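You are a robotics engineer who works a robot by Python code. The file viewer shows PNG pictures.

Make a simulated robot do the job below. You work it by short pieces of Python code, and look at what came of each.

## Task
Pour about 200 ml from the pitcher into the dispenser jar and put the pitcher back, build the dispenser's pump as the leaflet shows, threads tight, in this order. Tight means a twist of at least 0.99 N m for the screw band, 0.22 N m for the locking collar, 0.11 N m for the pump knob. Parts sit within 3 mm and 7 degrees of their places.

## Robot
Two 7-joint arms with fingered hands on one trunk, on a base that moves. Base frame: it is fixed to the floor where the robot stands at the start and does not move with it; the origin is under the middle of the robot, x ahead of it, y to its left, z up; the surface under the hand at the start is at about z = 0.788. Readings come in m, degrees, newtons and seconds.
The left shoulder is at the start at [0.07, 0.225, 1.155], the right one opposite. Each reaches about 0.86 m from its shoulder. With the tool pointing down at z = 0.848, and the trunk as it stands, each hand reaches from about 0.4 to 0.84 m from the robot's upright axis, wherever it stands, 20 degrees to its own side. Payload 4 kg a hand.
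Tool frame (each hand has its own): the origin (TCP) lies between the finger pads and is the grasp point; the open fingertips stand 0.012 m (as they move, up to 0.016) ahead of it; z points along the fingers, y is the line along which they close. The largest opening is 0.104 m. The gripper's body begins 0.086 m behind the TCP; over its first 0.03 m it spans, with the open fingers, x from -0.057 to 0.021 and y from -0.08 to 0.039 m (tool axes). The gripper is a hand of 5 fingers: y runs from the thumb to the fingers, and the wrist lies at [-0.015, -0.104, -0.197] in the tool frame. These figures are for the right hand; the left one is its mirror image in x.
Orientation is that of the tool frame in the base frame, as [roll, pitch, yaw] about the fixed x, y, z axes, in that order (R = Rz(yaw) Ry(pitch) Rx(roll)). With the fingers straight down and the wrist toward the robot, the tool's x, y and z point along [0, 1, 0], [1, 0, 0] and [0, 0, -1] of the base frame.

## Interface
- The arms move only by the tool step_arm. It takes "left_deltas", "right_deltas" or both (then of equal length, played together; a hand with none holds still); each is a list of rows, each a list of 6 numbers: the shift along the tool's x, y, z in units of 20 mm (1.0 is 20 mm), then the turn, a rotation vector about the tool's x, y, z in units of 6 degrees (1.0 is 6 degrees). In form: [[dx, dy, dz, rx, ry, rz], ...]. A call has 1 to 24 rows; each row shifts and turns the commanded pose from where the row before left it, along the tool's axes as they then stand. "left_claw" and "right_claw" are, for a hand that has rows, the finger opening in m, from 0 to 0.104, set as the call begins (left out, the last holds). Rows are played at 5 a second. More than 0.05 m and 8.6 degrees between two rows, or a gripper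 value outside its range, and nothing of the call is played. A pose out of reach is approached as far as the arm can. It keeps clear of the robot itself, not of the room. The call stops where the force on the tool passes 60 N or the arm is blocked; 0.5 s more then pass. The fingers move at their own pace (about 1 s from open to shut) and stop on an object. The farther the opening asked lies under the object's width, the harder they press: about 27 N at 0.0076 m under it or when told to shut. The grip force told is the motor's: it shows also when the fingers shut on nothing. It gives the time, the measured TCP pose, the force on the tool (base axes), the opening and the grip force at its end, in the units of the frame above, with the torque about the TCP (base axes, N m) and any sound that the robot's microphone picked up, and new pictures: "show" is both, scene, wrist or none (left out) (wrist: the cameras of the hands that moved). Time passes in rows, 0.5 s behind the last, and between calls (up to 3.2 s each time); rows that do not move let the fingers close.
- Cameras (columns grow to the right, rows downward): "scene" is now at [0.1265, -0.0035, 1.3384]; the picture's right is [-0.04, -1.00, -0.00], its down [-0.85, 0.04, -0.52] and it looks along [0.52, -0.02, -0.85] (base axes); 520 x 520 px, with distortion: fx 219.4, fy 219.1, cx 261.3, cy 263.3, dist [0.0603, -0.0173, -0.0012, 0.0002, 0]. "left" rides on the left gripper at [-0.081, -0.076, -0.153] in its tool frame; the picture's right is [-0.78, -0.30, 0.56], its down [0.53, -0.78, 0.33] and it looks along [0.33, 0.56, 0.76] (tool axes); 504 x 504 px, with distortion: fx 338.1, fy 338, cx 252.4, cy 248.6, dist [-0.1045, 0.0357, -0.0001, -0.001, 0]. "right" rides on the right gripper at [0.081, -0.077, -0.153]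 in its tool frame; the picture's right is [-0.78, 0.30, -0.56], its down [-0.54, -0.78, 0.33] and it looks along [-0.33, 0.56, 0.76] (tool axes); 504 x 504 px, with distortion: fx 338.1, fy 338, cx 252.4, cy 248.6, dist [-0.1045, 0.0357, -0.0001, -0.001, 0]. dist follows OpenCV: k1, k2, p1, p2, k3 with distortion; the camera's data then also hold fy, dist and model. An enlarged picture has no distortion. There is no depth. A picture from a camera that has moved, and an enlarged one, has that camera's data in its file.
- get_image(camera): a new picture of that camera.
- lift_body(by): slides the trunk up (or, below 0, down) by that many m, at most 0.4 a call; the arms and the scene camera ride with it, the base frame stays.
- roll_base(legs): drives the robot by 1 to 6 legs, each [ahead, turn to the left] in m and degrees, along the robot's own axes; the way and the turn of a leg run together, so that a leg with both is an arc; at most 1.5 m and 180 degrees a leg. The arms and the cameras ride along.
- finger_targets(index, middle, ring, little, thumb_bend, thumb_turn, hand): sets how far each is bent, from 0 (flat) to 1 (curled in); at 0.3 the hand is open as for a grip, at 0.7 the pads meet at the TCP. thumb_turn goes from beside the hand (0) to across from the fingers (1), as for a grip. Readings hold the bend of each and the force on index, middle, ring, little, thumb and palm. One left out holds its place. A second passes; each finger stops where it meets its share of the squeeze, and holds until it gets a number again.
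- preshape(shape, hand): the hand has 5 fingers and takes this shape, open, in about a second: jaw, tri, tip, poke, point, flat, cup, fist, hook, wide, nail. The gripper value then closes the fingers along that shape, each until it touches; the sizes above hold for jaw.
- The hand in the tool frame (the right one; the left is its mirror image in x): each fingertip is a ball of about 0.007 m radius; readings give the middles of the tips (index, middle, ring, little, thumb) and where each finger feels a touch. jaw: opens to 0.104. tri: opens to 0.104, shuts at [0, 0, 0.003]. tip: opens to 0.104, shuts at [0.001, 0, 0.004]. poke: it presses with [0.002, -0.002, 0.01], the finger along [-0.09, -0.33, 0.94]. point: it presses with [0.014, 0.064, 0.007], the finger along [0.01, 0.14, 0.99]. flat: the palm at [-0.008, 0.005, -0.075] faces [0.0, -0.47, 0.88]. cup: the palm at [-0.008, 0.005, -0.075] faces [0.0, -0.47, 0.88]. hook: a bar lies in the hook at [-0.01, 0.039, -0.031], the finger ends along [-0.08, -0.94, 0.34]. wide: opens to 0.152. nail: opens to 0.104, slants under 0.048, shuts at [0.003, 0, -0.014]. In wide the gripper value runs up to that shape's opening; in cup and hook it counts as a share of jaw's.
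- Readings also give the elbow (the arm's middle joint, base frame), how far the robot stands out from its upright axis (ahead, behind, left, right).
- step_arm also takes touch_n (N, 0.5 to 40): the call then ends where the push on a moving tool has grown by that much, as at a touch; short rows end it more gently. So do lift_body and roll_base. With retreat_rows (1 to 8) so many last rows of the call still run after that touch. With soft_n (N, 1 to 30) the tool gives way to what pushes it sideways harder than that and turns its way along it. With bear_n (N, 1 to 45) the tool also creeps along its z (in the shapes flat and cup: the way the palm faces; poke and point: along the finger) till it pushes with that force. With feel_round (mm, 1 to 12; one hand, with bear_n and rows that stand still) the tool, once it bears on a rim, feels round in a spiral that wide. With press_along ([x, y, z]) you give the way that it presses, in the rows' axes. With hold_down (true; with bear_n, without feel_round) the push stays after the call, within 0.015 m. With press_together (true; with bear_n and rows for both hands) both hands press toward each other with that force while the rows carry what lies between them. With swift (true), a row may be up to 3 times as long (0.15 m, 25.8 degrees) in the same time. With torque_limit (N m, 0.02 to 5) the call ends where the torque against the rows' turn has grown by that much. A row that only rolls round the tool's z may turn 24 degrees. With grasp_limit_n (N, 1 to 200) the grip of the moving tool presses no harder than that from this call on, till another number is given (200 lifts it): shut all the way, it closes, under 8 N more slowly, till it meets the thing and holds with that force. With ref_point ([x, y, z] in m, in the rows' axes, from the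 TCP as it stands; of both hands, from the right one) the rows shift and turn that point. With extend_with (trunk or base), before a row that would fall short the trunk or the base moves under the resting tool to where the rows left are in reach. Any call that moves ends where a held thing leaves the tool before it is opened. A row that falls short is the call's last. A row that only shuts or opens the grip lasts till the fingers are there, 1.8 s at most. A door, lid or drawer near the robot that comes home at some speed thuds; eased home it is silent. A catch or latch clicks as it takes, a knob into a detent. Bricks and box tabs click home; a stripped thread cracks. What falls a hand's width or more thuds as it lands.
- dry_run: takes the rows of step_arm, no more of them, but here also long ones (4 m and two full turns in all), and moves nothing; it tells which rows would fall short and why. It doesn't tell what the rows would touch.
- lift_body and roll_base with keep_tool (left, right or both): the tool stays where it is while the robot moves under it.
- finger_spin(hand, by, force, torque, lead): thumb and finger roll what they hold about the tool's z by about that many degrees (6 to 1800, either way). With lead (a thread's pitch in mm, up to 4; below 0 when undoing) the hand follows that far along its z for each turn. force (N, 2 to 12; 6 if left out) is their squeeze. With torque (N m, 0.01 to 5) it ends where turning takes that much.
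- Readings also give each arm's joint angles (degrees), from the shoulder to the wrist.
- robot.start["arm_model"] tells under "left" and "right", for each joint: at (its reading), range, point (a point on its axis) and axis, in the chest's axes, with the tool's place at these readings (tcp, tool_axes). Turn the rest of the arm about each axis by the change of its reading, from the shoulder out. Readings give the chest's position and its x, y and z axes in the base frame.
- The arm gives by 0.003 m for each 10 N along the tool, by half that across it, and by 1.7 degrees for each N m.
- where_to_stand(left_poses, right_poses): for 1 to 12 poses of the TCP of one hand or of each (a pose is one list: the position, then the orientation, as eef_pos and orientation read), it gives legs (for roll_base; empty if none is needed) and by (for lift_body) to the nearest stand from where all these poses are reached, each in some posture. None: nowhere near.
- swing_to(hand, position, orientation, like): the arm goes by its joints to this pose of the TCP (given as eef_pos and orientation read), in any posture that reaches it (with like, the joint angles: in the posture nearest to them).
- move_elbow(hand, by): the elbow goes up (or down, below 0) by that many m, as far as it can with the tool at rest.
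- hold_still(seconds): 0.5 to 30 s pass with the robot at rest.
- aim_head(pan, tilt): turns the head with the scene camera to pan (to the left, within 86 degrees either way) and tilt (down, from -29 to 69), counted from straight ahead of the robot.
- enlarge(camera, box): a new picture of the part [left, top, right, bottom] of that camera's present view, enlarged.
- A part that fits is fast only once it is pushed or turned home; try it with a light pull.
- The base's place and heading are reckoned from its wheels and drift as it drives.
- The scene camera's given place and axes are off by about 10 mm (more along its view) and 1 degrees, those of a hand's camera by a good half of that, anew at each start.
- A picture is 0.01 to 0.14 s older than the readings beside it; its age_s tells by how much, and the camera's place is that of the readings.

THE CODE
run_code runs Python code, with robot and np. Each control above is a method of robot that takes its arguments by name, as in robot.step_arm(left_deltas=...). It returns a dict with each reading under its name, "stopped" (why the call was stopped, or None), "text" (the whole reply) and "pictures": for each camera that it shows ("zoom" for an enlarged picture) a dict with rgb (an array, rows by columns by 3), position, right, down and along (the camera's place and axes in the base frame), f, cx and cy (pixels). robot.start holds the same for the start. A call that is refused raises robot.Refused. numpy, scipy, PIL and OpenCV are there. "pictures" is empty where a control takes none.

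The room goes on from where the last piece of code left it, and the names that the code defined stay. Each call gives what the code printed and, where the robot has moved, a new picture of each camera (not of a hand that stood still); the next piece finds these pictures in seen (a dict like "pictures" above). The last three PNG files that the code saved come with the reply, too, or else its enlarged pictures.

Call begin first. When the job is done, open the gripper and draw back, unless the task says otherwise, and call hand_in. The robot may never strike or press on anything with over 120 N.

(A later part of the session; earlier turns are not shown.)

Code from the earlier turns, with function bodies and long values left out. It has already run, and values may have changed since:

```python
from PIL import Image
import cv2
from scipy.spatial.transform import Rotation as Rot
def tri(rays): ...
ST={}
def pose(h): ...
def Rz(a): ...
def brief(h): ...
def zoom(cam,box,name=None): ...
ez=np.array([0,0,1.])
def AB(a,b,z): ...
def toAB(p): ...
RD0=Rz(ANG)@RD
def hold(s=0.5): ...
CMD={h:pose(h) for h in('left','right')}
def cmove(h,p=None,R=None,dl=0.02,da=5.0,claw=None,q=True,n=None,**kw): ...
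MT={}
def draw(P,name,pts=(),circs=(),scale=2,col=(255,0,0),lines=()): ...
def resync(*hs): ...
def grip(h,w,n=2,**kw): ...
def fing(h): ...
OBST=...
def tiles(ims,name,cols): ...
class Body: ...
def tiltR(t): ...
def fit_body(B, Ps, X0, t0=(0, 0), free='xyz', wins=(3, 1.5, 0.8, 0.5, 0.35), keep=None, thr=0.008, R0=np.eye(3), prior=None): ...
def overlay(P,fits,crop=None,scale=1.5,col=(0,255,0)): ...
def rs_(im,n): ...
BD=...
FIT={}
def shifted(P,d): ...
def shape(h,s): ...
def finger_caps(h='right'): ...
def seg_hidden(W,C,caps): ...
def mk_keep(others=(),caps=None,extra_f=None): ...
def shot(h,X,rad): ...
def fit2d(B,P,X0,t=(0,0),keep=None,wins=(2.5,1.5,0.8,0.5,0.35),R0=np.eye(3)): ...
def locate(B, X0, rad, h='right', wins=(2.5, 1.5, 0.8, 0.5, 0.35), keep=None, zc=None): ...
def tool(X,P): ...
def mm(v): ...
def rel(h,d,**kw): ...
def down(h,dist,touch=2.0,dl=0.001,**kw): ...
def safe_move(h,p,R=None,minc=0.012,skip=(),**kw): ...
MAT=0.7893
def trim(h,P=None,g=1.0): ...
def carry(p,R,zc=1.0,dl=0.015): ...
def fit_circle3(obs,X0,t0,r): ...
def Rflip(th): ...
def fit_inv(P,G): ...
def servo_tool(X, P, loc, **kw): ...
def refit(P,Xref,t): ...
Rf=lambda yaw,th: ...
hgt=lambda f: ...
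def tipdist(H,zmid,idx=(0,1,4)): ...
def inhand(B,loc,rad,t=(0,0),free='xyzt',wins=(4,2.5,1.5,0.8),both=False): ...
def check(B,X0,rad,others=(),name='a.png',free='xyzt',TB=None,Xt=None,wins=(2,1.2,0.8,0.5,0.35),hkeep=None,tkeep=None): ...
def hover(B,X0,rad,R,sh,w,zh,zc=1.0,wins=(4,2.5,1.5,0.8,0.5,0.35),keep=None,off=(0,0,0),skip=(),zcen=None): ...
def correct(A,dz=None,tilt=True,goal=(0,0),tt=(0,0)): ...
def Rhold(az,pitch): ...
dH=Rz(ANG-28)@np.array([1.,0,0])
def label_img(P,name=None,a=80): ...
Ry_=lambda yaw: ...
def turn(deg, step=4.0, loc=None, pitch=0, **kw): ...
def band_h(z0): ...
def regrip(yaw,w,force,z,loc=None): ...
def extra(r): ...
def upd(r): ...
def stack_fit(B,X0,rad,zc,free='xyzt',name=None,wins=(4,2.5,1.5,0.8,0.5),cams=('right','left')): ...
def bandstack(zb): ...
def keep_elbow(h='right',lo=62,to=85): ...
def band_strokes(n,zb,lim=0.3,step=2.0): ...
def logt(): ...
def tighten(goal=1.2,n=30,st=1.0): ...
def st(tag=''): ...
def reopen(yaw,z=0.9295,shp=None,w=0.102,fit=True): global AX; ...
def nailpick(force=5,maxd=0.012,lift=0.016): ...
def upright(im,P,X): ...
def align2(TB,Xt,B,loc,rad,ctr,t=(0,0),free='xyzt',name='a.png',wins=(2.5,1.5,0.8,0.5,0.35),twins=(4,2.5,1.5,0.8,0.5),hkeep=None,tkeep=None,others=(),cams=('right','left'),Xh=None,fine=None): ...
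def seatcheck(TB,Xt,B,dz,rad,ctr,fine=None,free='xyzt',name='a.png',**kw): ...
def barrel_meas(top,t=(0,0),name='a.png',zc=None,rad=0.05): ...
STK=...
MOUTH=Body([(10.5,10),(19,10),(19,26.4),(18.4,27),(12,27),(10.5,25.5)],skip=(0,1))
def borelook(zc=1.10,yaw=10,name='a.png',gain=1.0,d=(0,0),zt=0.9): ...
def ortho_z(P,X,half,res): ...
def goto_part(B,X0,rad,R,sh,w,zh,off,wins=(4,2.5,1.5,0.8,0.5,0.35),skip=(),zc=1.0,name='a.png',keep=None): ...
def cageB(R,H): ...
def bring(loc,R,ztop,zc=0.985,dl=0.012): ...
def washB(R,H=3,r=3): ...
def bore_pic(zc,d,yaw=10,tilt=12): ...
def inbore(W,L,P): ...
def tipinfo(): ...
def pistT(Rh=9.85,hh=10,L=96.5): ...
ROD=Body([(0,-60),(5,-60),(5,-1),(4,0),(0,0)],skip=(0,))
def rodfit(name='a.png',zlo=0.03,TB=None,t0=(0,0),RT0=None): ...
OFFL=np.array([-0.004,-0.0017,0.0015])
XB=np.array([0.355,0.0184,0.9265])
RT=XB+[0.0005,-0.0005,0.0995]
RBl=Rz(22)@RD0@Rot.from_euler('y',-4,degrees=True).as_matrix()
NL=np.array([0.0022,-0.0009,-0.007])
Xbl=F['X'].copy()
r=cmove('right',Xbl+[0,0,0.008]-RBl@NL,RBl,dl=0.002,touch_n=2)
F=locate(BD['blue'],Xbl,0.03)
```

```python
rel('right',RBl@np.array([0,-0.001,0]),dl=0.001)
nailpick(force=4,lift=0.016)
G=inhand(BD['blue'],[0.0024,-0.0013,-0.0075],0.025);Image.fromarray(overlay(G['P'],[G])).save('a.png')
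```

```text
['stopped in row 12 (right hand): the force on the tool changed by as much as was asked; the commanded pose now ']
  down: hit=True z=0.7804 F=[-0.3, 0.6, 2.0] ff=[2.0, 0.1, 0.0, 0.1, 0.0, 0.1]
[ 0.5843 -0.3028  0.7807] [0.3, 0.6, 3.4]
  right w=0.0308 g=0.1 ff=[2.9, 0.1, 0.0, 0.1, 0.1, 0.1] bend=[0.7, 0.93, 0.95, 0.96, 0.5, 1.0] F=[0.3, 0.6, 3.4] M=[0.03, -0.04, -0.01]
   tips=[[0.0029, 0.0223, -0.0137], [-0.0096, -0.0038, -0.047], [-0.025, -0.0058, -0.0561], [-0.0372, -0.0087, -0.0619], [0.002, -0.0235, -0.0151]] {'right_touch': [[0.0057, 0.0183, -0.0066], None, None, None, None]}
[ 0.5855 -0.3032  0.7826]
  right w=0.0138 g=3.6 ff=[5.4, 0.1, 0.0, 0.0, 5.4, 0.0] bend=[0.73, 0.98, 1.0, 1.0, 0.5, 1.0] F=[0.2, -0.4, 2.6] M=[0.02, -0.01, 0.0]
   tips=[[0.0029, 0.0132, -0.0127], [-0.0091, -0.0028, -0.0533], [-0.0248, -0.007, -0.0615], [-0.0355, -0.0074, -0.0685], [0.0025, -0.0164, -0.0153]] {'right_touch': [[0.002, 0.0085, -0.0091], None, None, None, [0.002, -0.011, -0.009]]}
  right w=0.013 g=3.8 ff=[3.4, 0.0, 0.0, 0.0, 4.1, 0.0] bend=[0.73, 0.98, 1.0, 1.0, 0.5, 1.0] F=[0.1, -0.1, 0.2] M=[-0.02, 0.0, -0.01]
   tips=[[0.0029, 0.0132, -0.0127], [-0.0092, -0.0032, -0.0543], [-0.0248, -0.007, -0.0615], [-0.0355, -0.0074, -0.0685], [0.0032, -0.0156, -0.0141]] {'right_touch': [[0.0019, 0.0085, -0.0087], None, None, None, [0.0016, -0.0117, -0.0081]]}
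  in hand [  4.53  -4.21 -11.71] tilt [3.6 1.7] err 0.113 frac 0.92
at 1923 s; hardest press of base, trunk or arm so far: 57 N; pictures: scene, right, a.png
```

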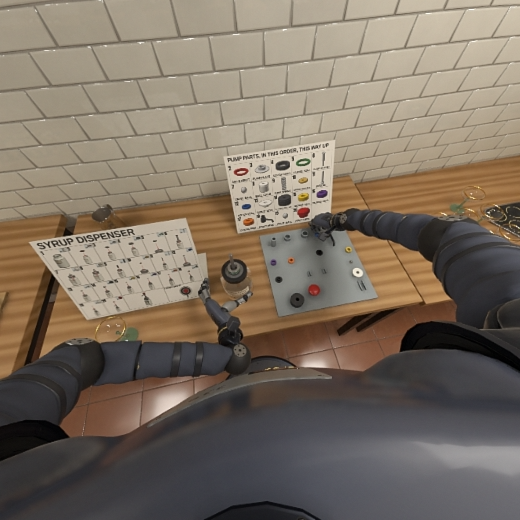

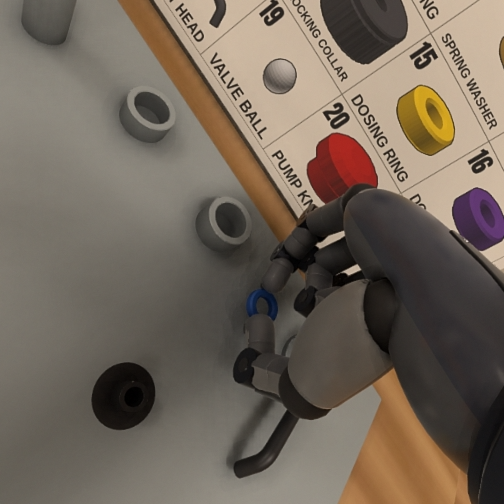

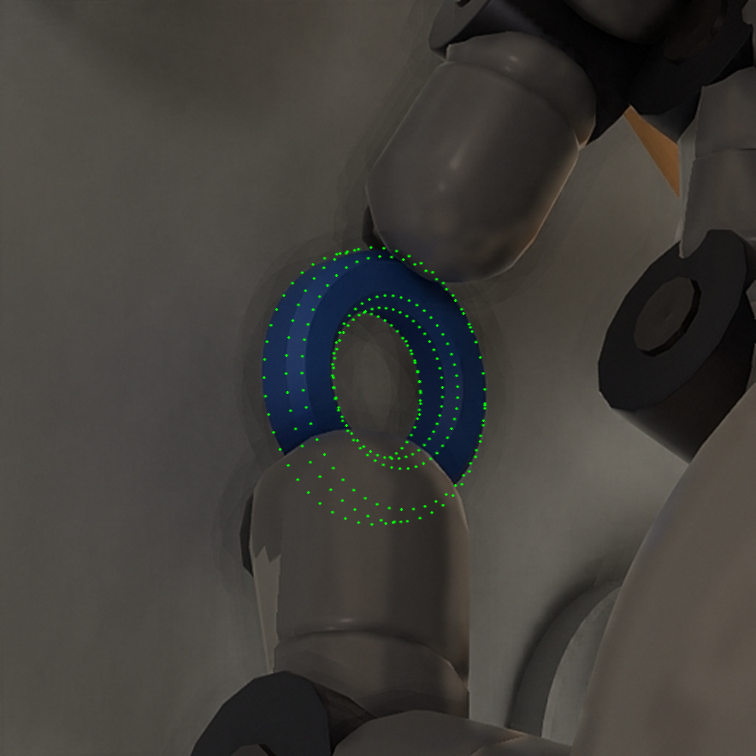

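```python
BD['blue']=Body([(6.3,0),(9.3,0),(10.1,0.8),(10.1,3.2),(9.3,4),(6.3,4),(5.5,3.2),(5.5,0.8)])
RODS=Body([(0,-22),(5,-22),(5,-1),(4,0),(0,0)],skip=(0,))
REG={'TB':STK}
def register(h,others=()):
    TB=REG['TB'];P=shot(h,XB+[0,0,0.012],0.05);kp=mk_keep([dict(B=Body([(0,-75),(5,-75),(5,0),(0,0)]),X=RT,R=np.eye(3))]+list(others))
    g=fit2d(TB,P,XB+(OFFL if h=='left' else 0),keep=kp,wins=(4,2.5,1.5,0.8,0.5));g=fit_body(TB,[P],g['X'],free='xyz',keep=kp,wins=(2,1.2,0.8,0.5,0.35));return g
def align3(B,loc,rad,t=(0,0),name='a.png',TB2=None,Xt2=None,ctr=0.004,free='xyzt',wins=(2.5,1.5,0.8,0.5,0.35),hkeep=None):
    TB2=RODS if TB2 is None else TB2;Xt2=RT if Xt2 is None else Xt2
    hold();Ps=[shot(h,Xt2+[0,0,ctr],rad) for h in('right','left')];Xh=Ps[0]['tp']+Ps[0]['tR']@np.array(loc);H0=dict(B=B,X=Xh,R=tiltR(t))
    G=[register(h,[H0]) for h in('right','left')];X=G[0]['X'];Qs=[shifted(P,X-g['X']) for P,g in zip(Ps,G)]
    kp=mk_keep([H0]);G1=[fit2d(TB2,Q,Xt2-XB+X,keep=kp,wins=(3,2,1.2,0.8,0.5,0.35)) for Q in Qs]
    Xr,res=tri([(P['position'],(g['X']-P['position'])/np.linalg.norm(g['X']-P['position'])) for P,g in zip(Qs,G1)])
    G1=[fit2d(TB2,Q,Xr,keep=kp,wins=(1.0,0.6,0.4)) for Q in Qs];Qs=[shifted(Q,Xr-g['X']) for Q,g in zip(Qs,G1)];T=dict(B=TB2,X=Xr,R=np.eye(3))
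    kp=mk_keep([T],extra_f=hkeep);G2=[fit2d(B,Q,Xh,t,keep=kp,wins=wins) for Q in Qs]
    Xh2,res2=tri([(P['position'],(g['X']-P['position'])/np.linalg.norm(g['X']-P['position'])) for P,g in zip(Qs,G2)])
    H=fit_body(B,Qs,Xh2,t,free=free,wins=(1.2,0.8,0.5,0.35),keep=kp);H['T']=T;H['Qs']=Qs;H['d']=H['X']-Xr;H['loc']=tool(H['X'],Ps[0]);H['P']=Ps[0]
    print('  stack',X,'L-R',mm(G[1]['X']-X),[(round(float(g['err']),2),round(float(g['frac']),2)) for g in G+G1],'top',mm(Xr-X),'res',mm(res),'\n  held-top mm',mm(H['d']),'tilt',np.degrees(H['t']).round(1),'res',mm(res2),'err %.2f frac %.2f'%(H['err'],H['frac']),'loc',mm(H['loc']))
    if name: tiles([overlay(Qs[0],[H,T],scale=1.3),upright(overlay(Qs[1],[H,T],scale=1.3),Qs[1],Xr)],name,2)
    return H
BLo=np.array([0.0025,-0.0018,-0.0078]);tb=G['R'];tb_tool=G['P']['tR'].T@G['R'][:,2]
RJ=Rz(35)@RD0
def level(R,ntool):
    n=R@ntool;ax=np.cross(n,ez);s=np.linalg.norm(ax)
    return R if s<1e-6 else Rot.from_rotvec(ax/s*np.arcsin(s)).as_matrix()@R
RJ=level(RJ,tb_tool)
rel('right',[0,0,0.04],dl=0.008)
bring(BLo,RJ,RT[2]+0.008,zc=1.055);brief('right')
A=align3(BD['blue'],BLo,0.022)
```

```text
right w=0.014 g=4.1 ff=[4.7, 0.0, 0.0, 0.1, 4.7, 0.0] bend=[0.73, 0.99, 1.0, 1.0, 0.5, 1.0] F=[0.5, 0.8, 0.7] M=[0.03, 0.05, 0.02]
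   tips=[[0.0033, 0.0146, -0.0142], [-0.0085, -0.0035, -0.0548], [-0.0252, -0.0051, -0.0621], [-0.0374, -0.0065, -0.0684], [0.0023, -0.0159, -0.015]] {'right_touch': [[0.0026, 0.0094, -0.0082], None, None, None, [0.0014, -0.0096, -0.0078]]}
right: t=1939.1 p=[0.3582 0.0137 1.0265] o=[-179.3, 7.4, 137.0] F=[0.5, 0.8, 0.7] M=[0.03, 0.05, 0.02] w=0.014 g=4.1 ff=[4.7, 0.0, 0.0, 0.1, 4.7, 0.0] q=[79.3, 24.3, -107.6, 115.2, 33.1, -65.8, 70.8] el=[0.3493, -0.3424, 1.3116]
  stack [0.3549 0.0189 0.9266] L-R [-2.4  -1.91  1.51] [(0.16, 0.77), (0.14, 0.76), (0.02, 0.73), (0.03, 0.71)] top [  1.36  -0.32 100.34] res [0.43 0.43] 
  held-top mm [-0.29 -3.23  5.85] tilt [0.1 1.9] res [0.14 0.14] err 0.11 frac 0.65 loc [ 1.74 -0.63 -6.71]
at 1940 s; hardest press of base, trunk or arm so far: 57 N; pictures: scene, right, a.png
```

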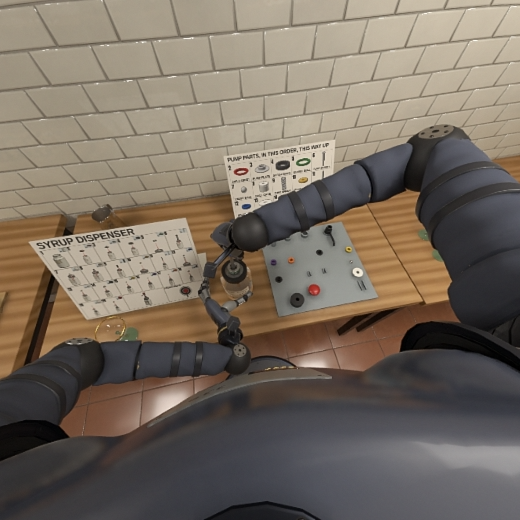

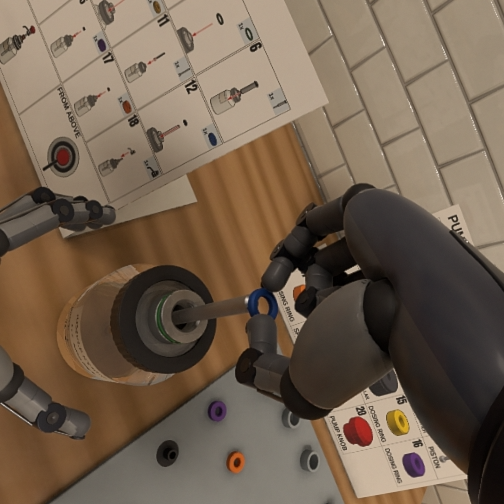

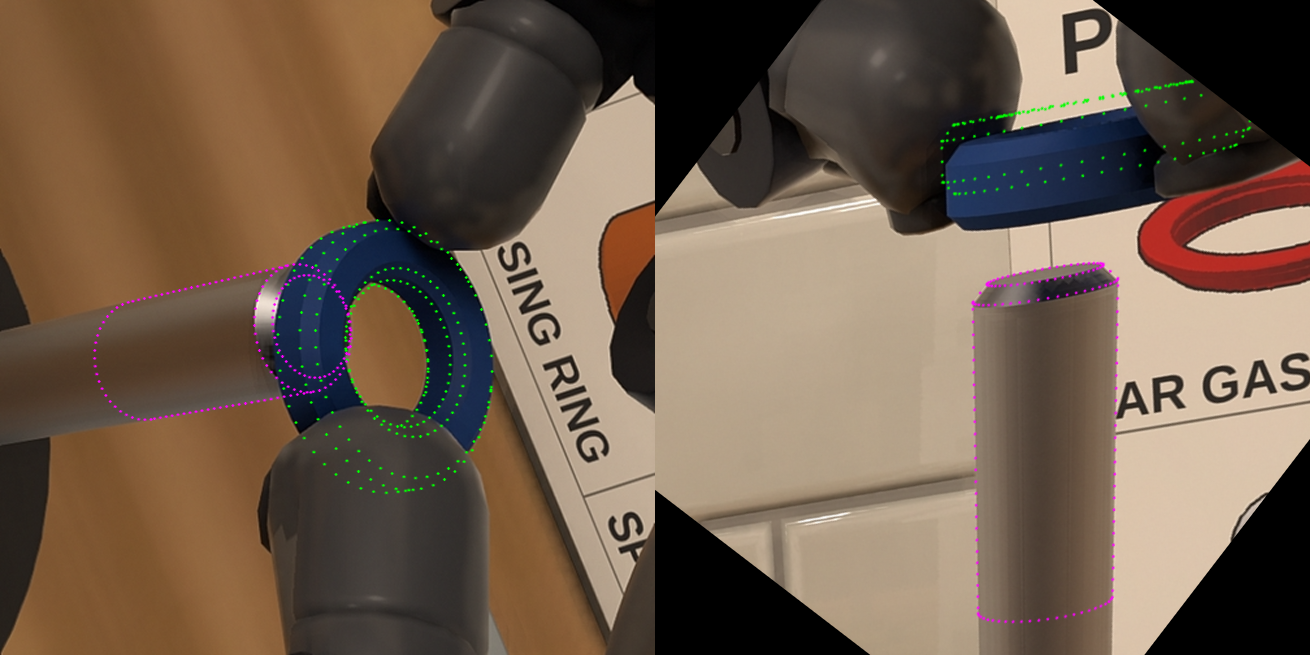

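```python
def align3(B,loc,rad,t=(0,0),name='a.png',TB2=None,Xt2=None,ctr=0.004,free='xyzt',wins=(2.5,1.5,0.8,0.5,0.35),hkeep=None,span=4):
    TB2=RODS if TB2 is None else TB2;Xt2=RT if Xt2 is None else Xt2
    hold();Ps=[shot(h,Xt2+[0,0,ctr],rad) for h in('right','left')];Xh=Ps[0]['tp']+Ps[0]['tR']@np.array(loc);H0=dict(B=B,X=Xh,R=tiltR(t))
    G=[register(h,[H0]) for h in('right','left')];X=G[0]['X'];Qs=[shifted(P,X-g['X']) for P,g in zip(Ps,G)]
    kp=mk_keep([H0]);G1=[fit2d(TB2,Q,Xt2-XB+X,keep=kp,wins=(3,2,1.2,0.8,0.5,0.35)) for Q in Qs]
    Xr,res=tri([(P['position'],(g['X']-P['position'])/np.linalg.norm(g['X']-P['position'])) for P,g in zip(Qs,G1)])
    G1=[fit2d(TB2,Q,Xr,keep=kp,wins=(1.0,0.6,0.4)) for Q in Qs];Qs=[shifted(Q,Xr-g['X']) for Q,g in zip(Qs,G1)];T=dict(B=TB2,X=Xr,R=np.eye(3))
    kp=mk_keep([T],extra_f=hkeep);g0=fit2d(B,Qs[0],Xh,t,keep=kp,wins=wins);w=g0['X']-Qs[0]['position'];w/=np.linalg.norm(w);C=[]
    for s in np.arange(-span,span+.1,1.0):
        try: g=fit2d(B,Qs[1],g0['X']+w*s*1e-3,t,keep=kp,wins=(0.8,0.5,0.35));C.append((g['frac']-g['err'],s,g))
        except Exception as e: pass
    C.sort(key=lambda c:-c[0]);print('  search',[(round(float(c[0]),2),float(c[1])) for c in C[:4]]);G2=[g0,C[0][2]]
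    Xh2,res2=tri([(P['position'],(g['X']-P['position'])/np.linalg.norm(g['X']-P['position'])) for P,g in zip(Qs,G2)])
    H=fit_body(B,Qs,Xh2,t,free=free,wins=(0.8,0.5,0.35),keep=kp);H['T']=T;H['Qs']=Qs;H['d']=H['X']-Xr;H['loc']=np.array(loc)+0*tool(H['X'],Ps[0]);H['loc']=tool(g0['X'],Ps[0]);H['P']=Ps[0]
    print('  stack',X,'L-R',mm(G[1]['X']-X),[(round(float(g['err']),2),round(float(g['frac']),2)) for g in G+G1],'top',mm(Xr-X),'res',mm(res),'\n  held-top mm',mm(H['d']),'tilt',np.degrees(H['t']).round(1),'res',mm(res2),'err %.2f frac %.2f'%(H['err'],H['frac']),'loc',mm(H['loc']))
    if name: tiles([overlay(Qs[0],[H,T],scale=1.3),upright(overlay(Qs[1],[H,T],scale=1.3),Qs[1],Xr)],name,2)
    return H
rel('right',[-0.001,0.003,0.0005],dl=0.002)
A=align3(BD['blue'],BLo,0.022)
```

```text
  search [(0.64, 3.0), (0.63, 4.0), (0.27, -1.0), (0.25, 1.0)]
  stack [0.3546 0.0189 0.9266] L-R [-2.03 -1.87  1.46] [(0.18, 0.78), (0.14, 0.76), (0.04, 0.74), (0.03, 0.71)] top [  1.51  -0.3  100.34] res [0.42 0.42] 
  held-top mm [-0.62  0.21  5.72] tilt [-0.6  0.1] res [0. 0.] err 0.14 frac 0.84 loc [ 2.42 -1.42 -8.04]
at 1941 s; hardest press of base, trunk or arm so far: 57 N; pictures: scene, right, a.png
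```

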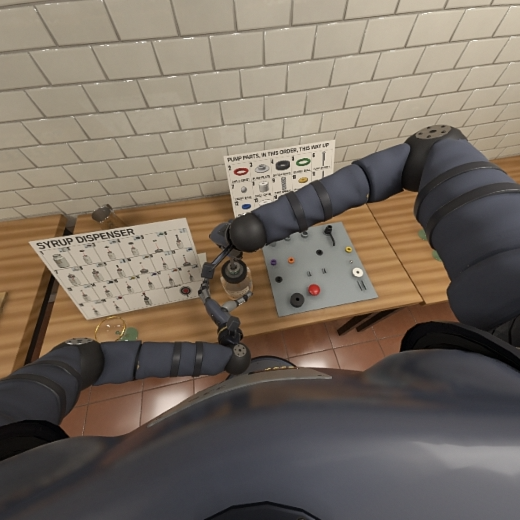

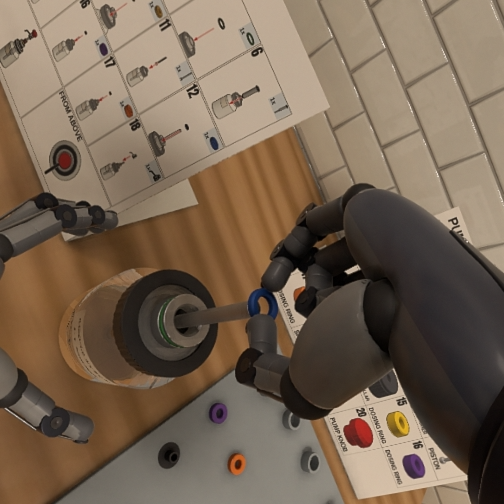

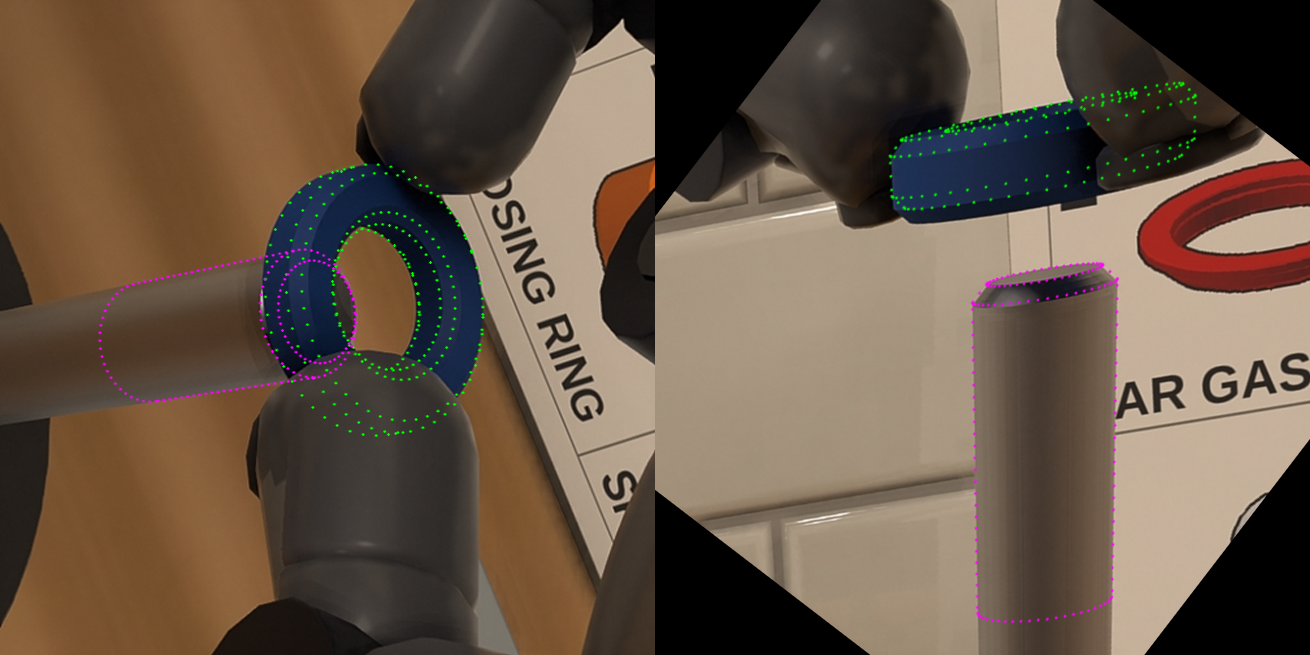

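```python
BD['blue']=Body([(6.3,0),(9.2,0),(10.0,0.8),(10.0,4.2),(9.2,5),(6.3,5),(5.5,4.2),(5.5,0.8)])
rel('right',[0.0003,-0.0002,-0.003],dl=0.001)
A=align3(BD['blue'],A['loc'],0.022,name='b.png')
correct(A,tilt=False)
hit=down('right',A['d'][2]+0.015,touch=1.2,dl=0.001);fing('right')
def views(X,rad,name='a.png',s=1.3):
    Ps=[shot(h,X,rad) for h in('right','left')]
    ims=[cv2.resize(np.asarray(P['rgb']).astype(np.uint8),None,fx=s,fy=s,interpolation=cv2.INTER_CUBIC) for P in Ps]
    tiles([ims[0],upright(ims[1],Ps[1],X)],name,2);return Ps
views(RT-[0,0,0.015],0.04);
```

```text
search [(0.66, 4.0), (0.42, 2.0), (0.39, 3.0), (0.25, 1.0)]
  stack [0.3548 0.0186 0.9265] L-R [-2.15 -1.49  1.52] [(0.16, 0.79), (0.14, 0.76), (0.05, 0.74), (0.03, 0.74)] top [  1.52  -0.34 100.24] res [0.45 0.45] 
  held-top mm [-0.25  0.59  1.22] tilt [ 1.4 -0.2] res [0.06 0.06] err 0.15 frac 0.87 loc [ 3.07 -1.68 -7.54]
  down: hit=False z=1.0084 F=[0.8, 0.1, 0.2] ff=[4.0, 0.0, 0.1, 0.0, 4.0, 0.0]
  right w=0.0139 g=3.8 ff=[4.0, 0.0, 0.1, 0.0, 4.0, 0.0] bend=[0.73, 0.99, 1.0, 1.0, 0.5, 1.0] F=[0.8, 0.1, 0.2] M=[-0.01, 0.0, 0.0]
   tips=[[0.0033, 0.0146, -0.0142], [-0.0085, -0.0035, -0.0548], [-0.0252, -0.0051, -0.0621], [-0.0374, -0.0065, -0.0684], [0.0021, -0.016, -0.0145]] {'right_touch': [[0.0025, 0.0091, -0.0081], None, None, None, [0.0007, -0.0109, -0.0093]]}
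at 1947 s; hardest press of base, trunk or arm so far: 57 N; pictures: scene, right, b.png, a.png
```

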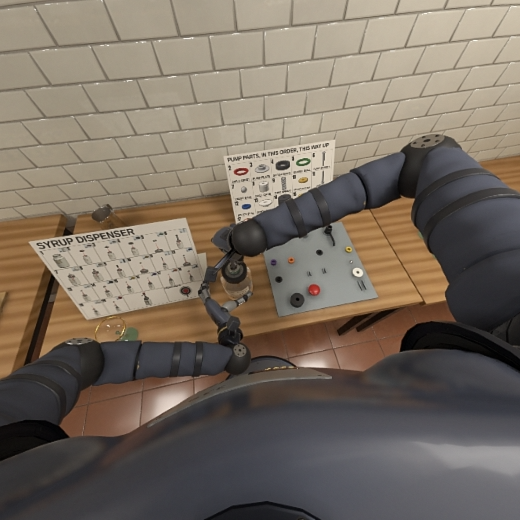

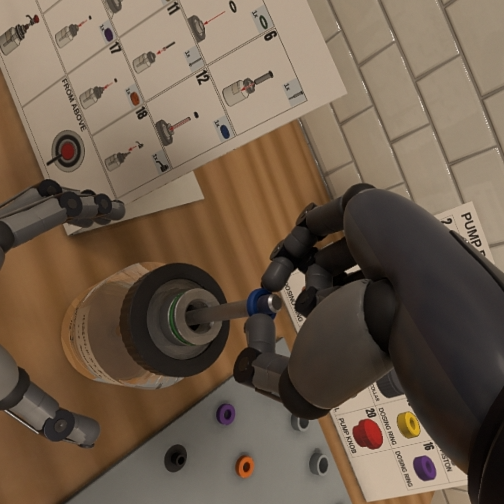

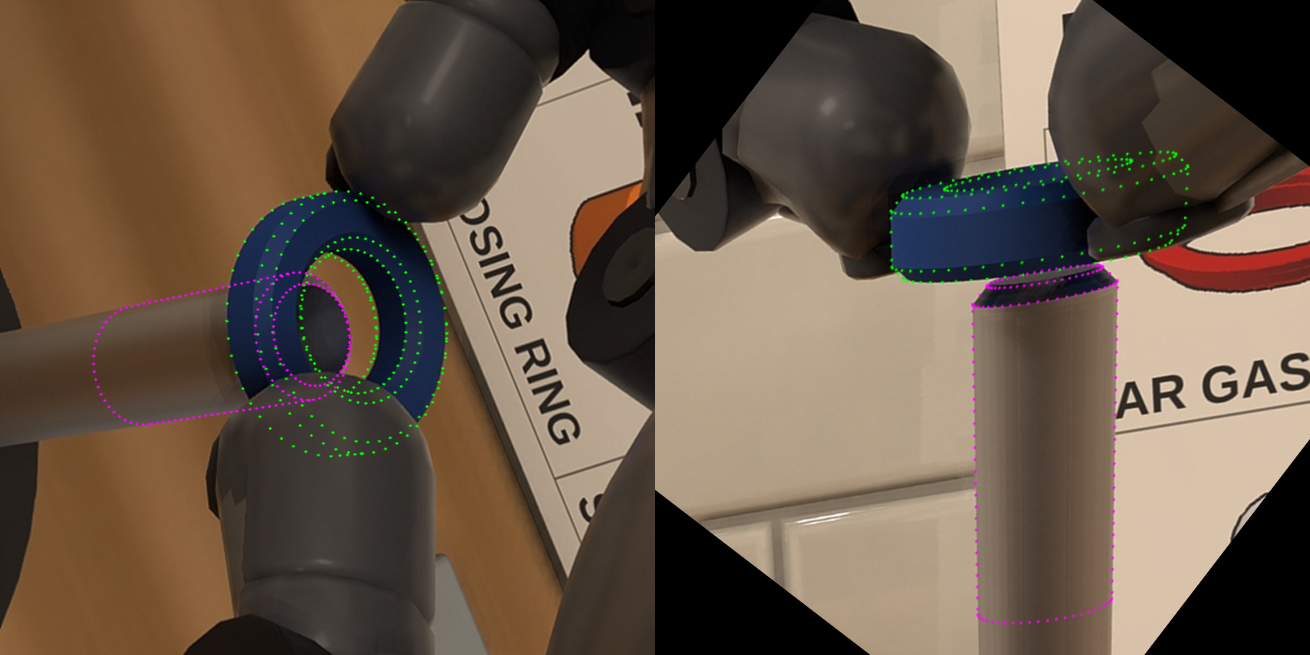

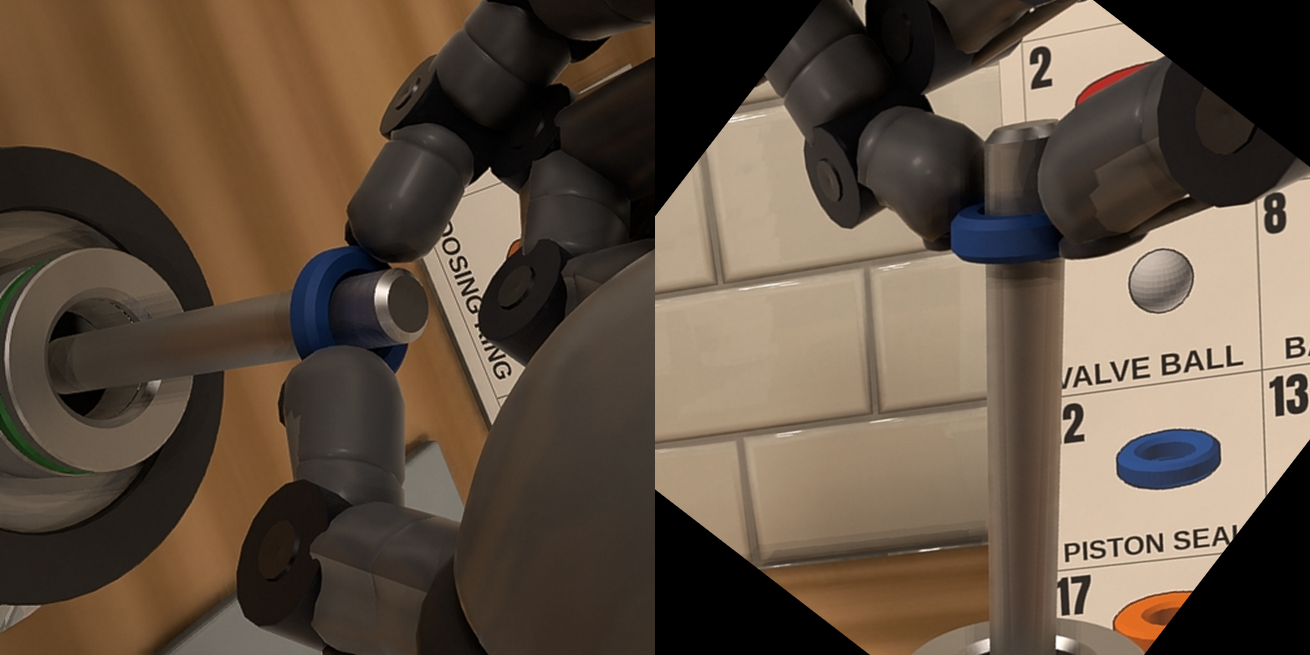

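```python
def tilt_about(loc,deg):
    p,R=CMD['right'];c=p+R@np.array(loc);R2=R@Rot.from_euler('y',deg,degrees=True).as_matrix();return cmove('right',c-R2@np.array(loc),R2,dl=0.002,da=1.5)
tilt_about(np.array([0.0027,-0.0015,-0.010]),10)
rel('right',[-0.0005,0,0])
hit=down('right',0.040,touch=1.2,dl=0.002);fing('right')
views(XB+[0,0,0.055],0.05,'b.png')
grip('right',0.03,3);hold(1.0)
views(XB+[0,0,0.04],0.04,'a.png');
```

```text
down: hit=False z=0.9682 F=[-0.2, -0.4, 0.4] ff=[3.0, 0.0, 0.1, 0.0, 2.8, 0.1]
  right w=0.0132 g=2.9 ff=[3.0, 0.0, 0.1, 0.0, 2.8, 0.1] bend=[0.73, 0.97, 0.99, 1.0, 0.5, 1.0] F=[-0.2, -0.4, 0.4] M=[-0.03, -0.02, -0.01]
   tips=[[0.0042, 0.0141, -0.0133], [-0.0089, -0.0028, -0.0539], [-0.0258, -0.0063, -0.061], [-0.0362, -0.0068, -0.0666], [0.0018, -0.0144, -0.0149]] {'right_touch': [[0.0029, 0.009, -0.0072], None, None, None, [0.0015, -0.0097, -0.008]]}
  right w=0.0293 g=0.0 ff=[0.0, 0.0, 0.1, 0.0, 0.0, 0.0] bend=[0.7, 0.93, 0.95, 0.96, 0.5, 1.0] F=[-0.5, -0.2, 0.3] M=[0.0, 0.02, -0.01]
   tips=[[0.0022, 0.0227, -0.0129], [-0.0088, -0.0037, -0.0462], [-0.0251, -0.0068, -0.0563], [-0.0362, -0.0073, -0.0615], [0.001, -0.0228, -0.0147]] {}
at 1956 s; hardest press of base, trunk or arm so far: 57 N; pictures: scene, right, b.png, a.png
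```

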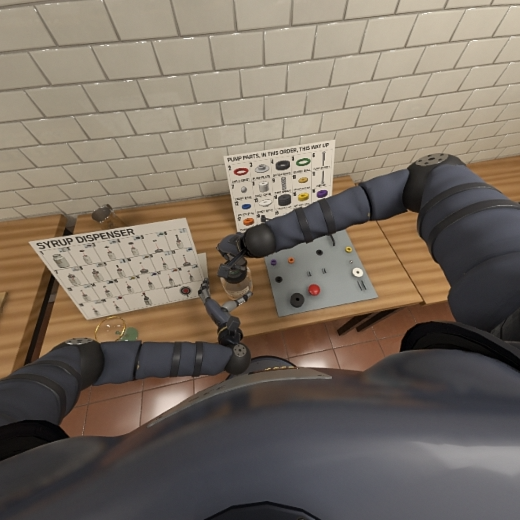

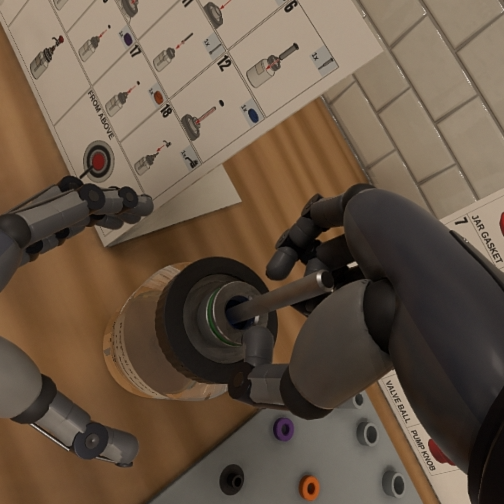

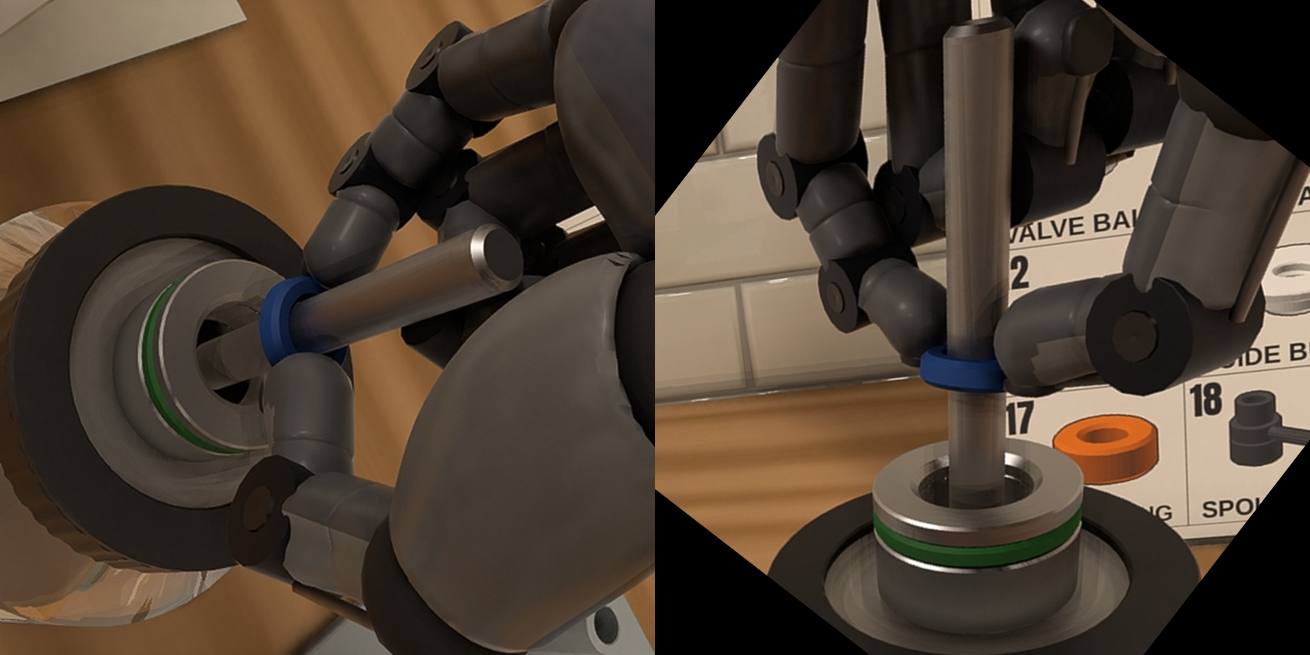

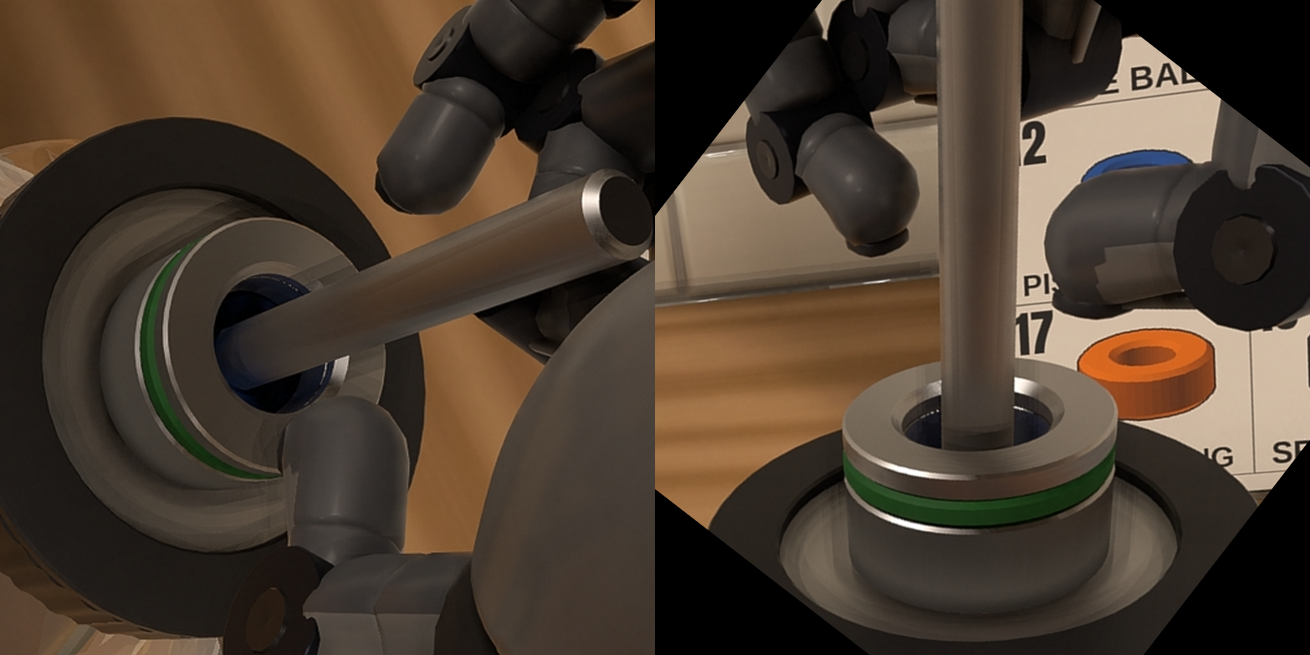

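```python
rel('right',-0.003*CMD['right'][1][:,0]*[1,1,0],dl=0.002)
r=rel('right',[0,0,0.085],dl=0.005,touch_n=2);assert not r['stopped']
cmove('right',np.r_[CMD['right'][0][:2],1.065],Rz(10)@RD0,dl=0.01)
safe_move('right',AB(0.41,-0.15,1.065),Rz(10)@RD0,minc=0.0)
def bore_pic2(zc,d,yaw=10,tilt=12,rad=0.024):
    R=Rz(yaw)@RD0;R=R@Rot.from_rotvec(np.radians(tilt)*np.array([0.86,0.51,0])).as_matrix()
    p=np.r_[XB[:2]+np.array(d),zc]-R@MT['right'][0];safe_move('right',p,R,minc=0.008,dl=0.01);hold()
    P=shot('right',XB+[0,0,0.02],rad);kp=mk_keep([dict(B=Body([(0,-75),(5.5,-75),(5.5,0),(0,0)]),X=RT,R=np.eye(3))])
    g=fit2d(MOUTH,P,XB,wins=(4,2.5,1.5,0.8,0.5),keep=kp);g=fit_body(MOUTH,[P],g['X'],free='xy',wins=(1.2,0.8,0.5,0.35),keep=kp);Q=shifted(P,XB-g['X']);Q['caps']=[];return Q,g
Q1,g1=bore_pic2(1.16,(-0.03,0.03),tilt=5)
cs=[(XB+[0,0,0.027],0.0118),(XB+[0,0,0.0175],0.0092,None,(255,0,0)),(XB+[0,0,0.0175],0.0063,None,(255,0,0))]
im=draw(Q1,None,[],cs,scale=1.5);im0=cv2.resize(np.asarray(Q1['rgb']).astype(np.uint8),None,fx=1.5,fy=1.5,interpolation=cv2.INTER_CUBIC)
gam=lambda im,g=0.6:np.clip(255*(im/255.)**g,0,255).astype(np.uint8)
tiles([gam(im0),gam(im)],'a.png',2);print(g1['err'],g1['frac'])
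```

```text
0.04210567009071746 0.9964028776978417
at 1967 s; hardest press of base, trunk or arm so far: 57 N; pictures: scene, right, a.png
```

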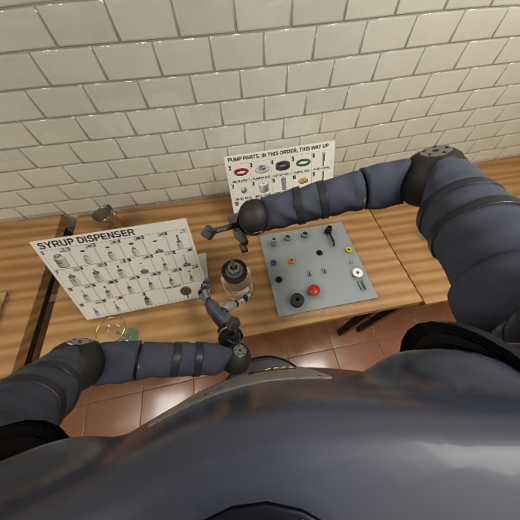

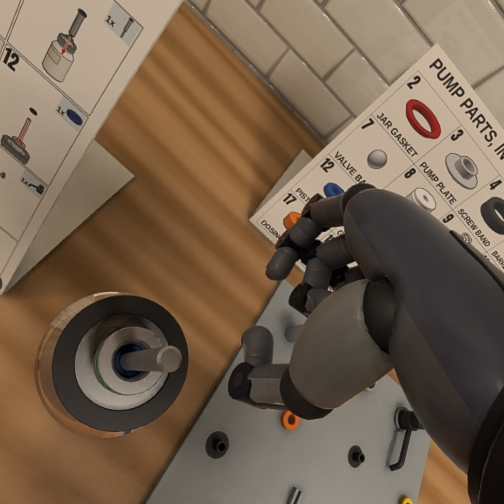

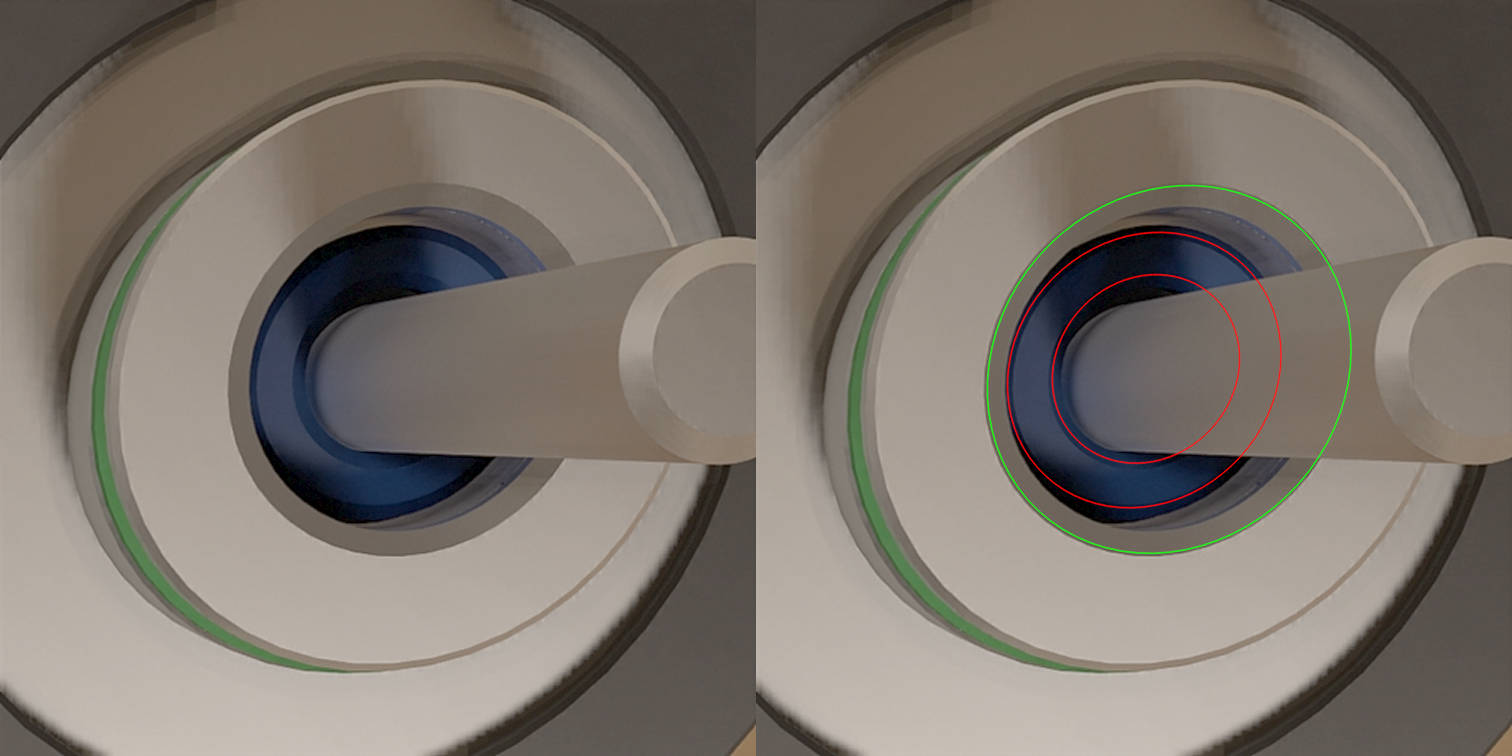

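```python
def Ryt(yaw,th): return Rz(yaw)@RD0@Rot.from_euler('y',th,degrees=True).as_matrix()
safe_move('right',AB(0.40,-0.22,1.03),Rz(0)@RD0,minc=0.005)
Xbu=np.r_[FIT['bush']['X'][:2],MAT];RBu=Ryt(-32,5);UL=np.array([0.0015,-0.0008,-0.0085])   # flange underside in the tool frame
F=goto_part(BD['bush'],Xbu,0.035,RBu,'nail',0.047,0.82,UL,zc=1.0)
```

```text
located [ 0.3109 -0.506   0.7893] shift [0.21 0.83 0.  ] err 0.08 frac 0.93 q [50.1, 67.5, -112.6, 92.1, -4.5, -38.4, 131.9]
at 1977 s; hardest press of base, trunk or arm so far: 57 N; pictures: scene, right, a.png
```

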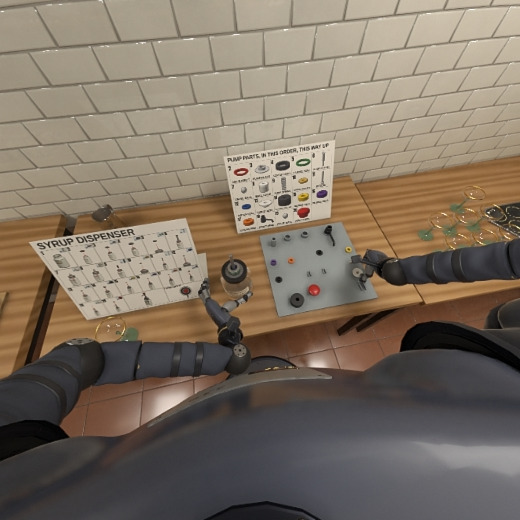

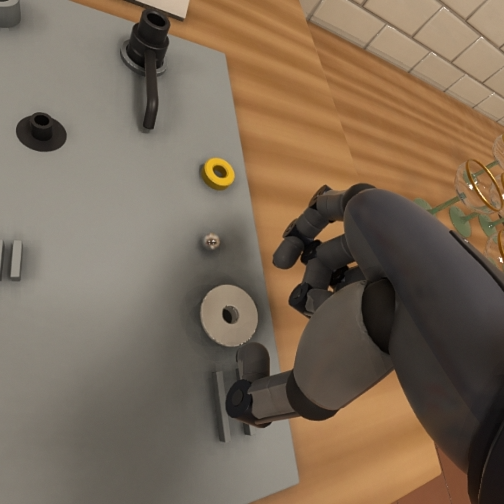

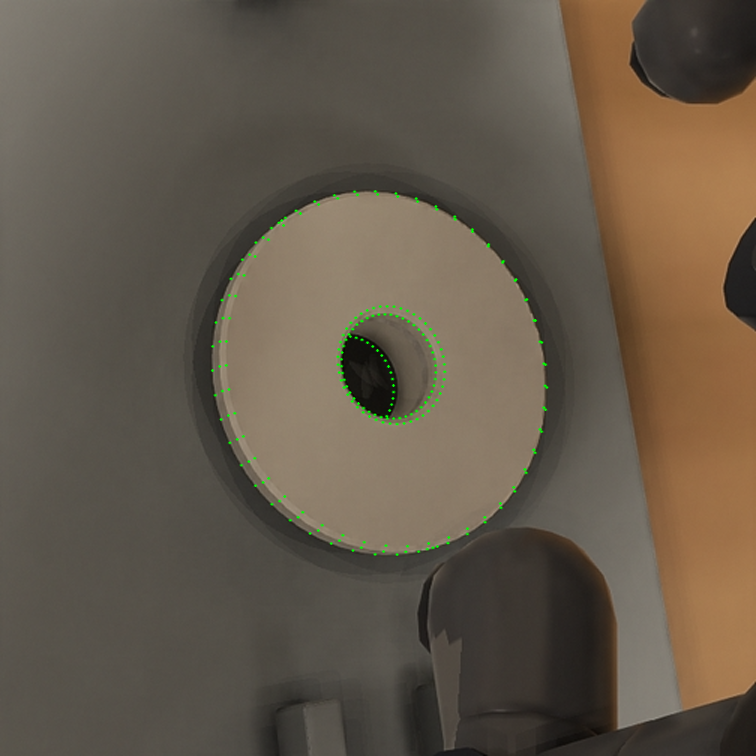

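```python
Xbu=F['X'].copy();UL=np.array([0.0015,-0.0008,-0.0082])
r=servo_tool(Xbu+[0,0,0.008+0.008],F['P'],UL,touch_n=2);hold()
F=locate(BD['bush'],Xbu,0.035);print(mm(tool(F['X']+[0,0,0.016],F['P'])),F['err'])
r=servo_tool(F['X']+[0,0,0.008],F['P'],UL,dl=0.001,touch_n=1.5);hold();fing('right');print(pose('right')[0])
F=locate(BD['bush'],Xbu,0.035);print(mm(tool(F['X']+[0,0,0.008],F['P'])),F['err'])
if max(ST['right_finger forces'])<0.4:
    grip('right',0.0,6,grasp_limit_n=5);hold();fing('right')
    rel('right',[0,0,0.015],dl=0.004);hold();fing('right')
    G=inhand(BD['bush'],UL+[-0.0007,0,0.008],0.035);Image.fromarray(overlay(G['P'],[G])).save('a.png')
```

```text
[ 1.47 -1.62 -8.4 ] 0.0950216336974006
  right w=0.0471 g=0.1 ff=[0.1, 0.0, 0.0, 0.0, 0.1, 0.0] bend=[0.6, 0.93, 0.95, 0.96, 0.39, 1.0] F=[0.0, 0.8, -0.5] M=[0.0, 0.0, 0.01]
   tips=[[0.0009, 0.0306, -0.0143], [-0.0088, -0.0037, -0.0462], [-0.0243, -0.007, -0.0557], [-0.0362, -0.0073, -0.0615], [0.0011, -0.0306, -0.0156]] {}
[ 0.4068 -0.4321  0.7889]
[ 1.58 -0.39 -8.53] 0.09660490499795396
  right w=0.0315 g=4.8 ff=[5.7, 0.0, 0.0, 0.0, 6.0, 0.1] bend=[0.7, 0.99, 1.0, 1.0, 0.49, 1.0] F=[-1.1, 0.1, 2.2] M=[0.02, -0.03, -0.04]
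   tips=[[0.0026, 0.0216, -0.0142], [-0.0085, -0.0046, -0.0567], [-0.025, -0.0059, -0.0624], [-0.0365, -0.0072, -0.0683], [0.0025, -0.0245, -0.0147]] {'right_touch': [[0.0037, 0.0182, -0.0082], None, None, None, [0.002, -0.0199, -0.0086]]}
  right w=0.0315 g=5.0 ff=[5.7, 0.0, 0.0, 0.0, 6.1, 0.0] bend=[0.7, 0.99, 1.0, 1.0, 0.49, 1.0] F=[-0.8, 0.2, 3.2] M=[-0.01, -0.03, 0.04]
   tips=[[0.0026, 0.0216, -0.0142], [-0.0085, -0.0046, -0.0567], [-0.0254, -0.0059, -0.0643], [-0.0365, -0.0072, -0.0683], [0.0025, -0.0245, -0.0147]] {'right_touch': [[0.0025, 0.0178, -0.0087], None, None, None, [0.0022, -0.0202, -0.008]]}
  right w=0.0314 g=5.4 ff=[5.2, 0.0, 0.0, 0.0, 5.1, 0.1] bend=[0.7, 0.99, 1.0, 1.0, 0.5, 1.0] F=[0.2, 0.4, -0.1] M=[0.01, 0.0, 0.0]
   tips=[[0.0019, 0.0221, -0.0128], [-0.0085, -0.0046, -0.0567], [-0.0254, -0.0059, -0.0643], [-0.0365, -0.0072, -0.0683], [0.0025, -0.0245, -0.0147]] {'right_touch': [[0.0032, 0.0174, -0.0078], None, None, None, [0.0025, -0.0202, -0.0065]]}
  in hand [ 1.17 -0.61  1.46] tilt [0.2 1.4] err 0.075 frac 0.96
at 1986 s; hardest press of base, trunk or arm so far: 57 N; pictures: scene, right, a.png
```

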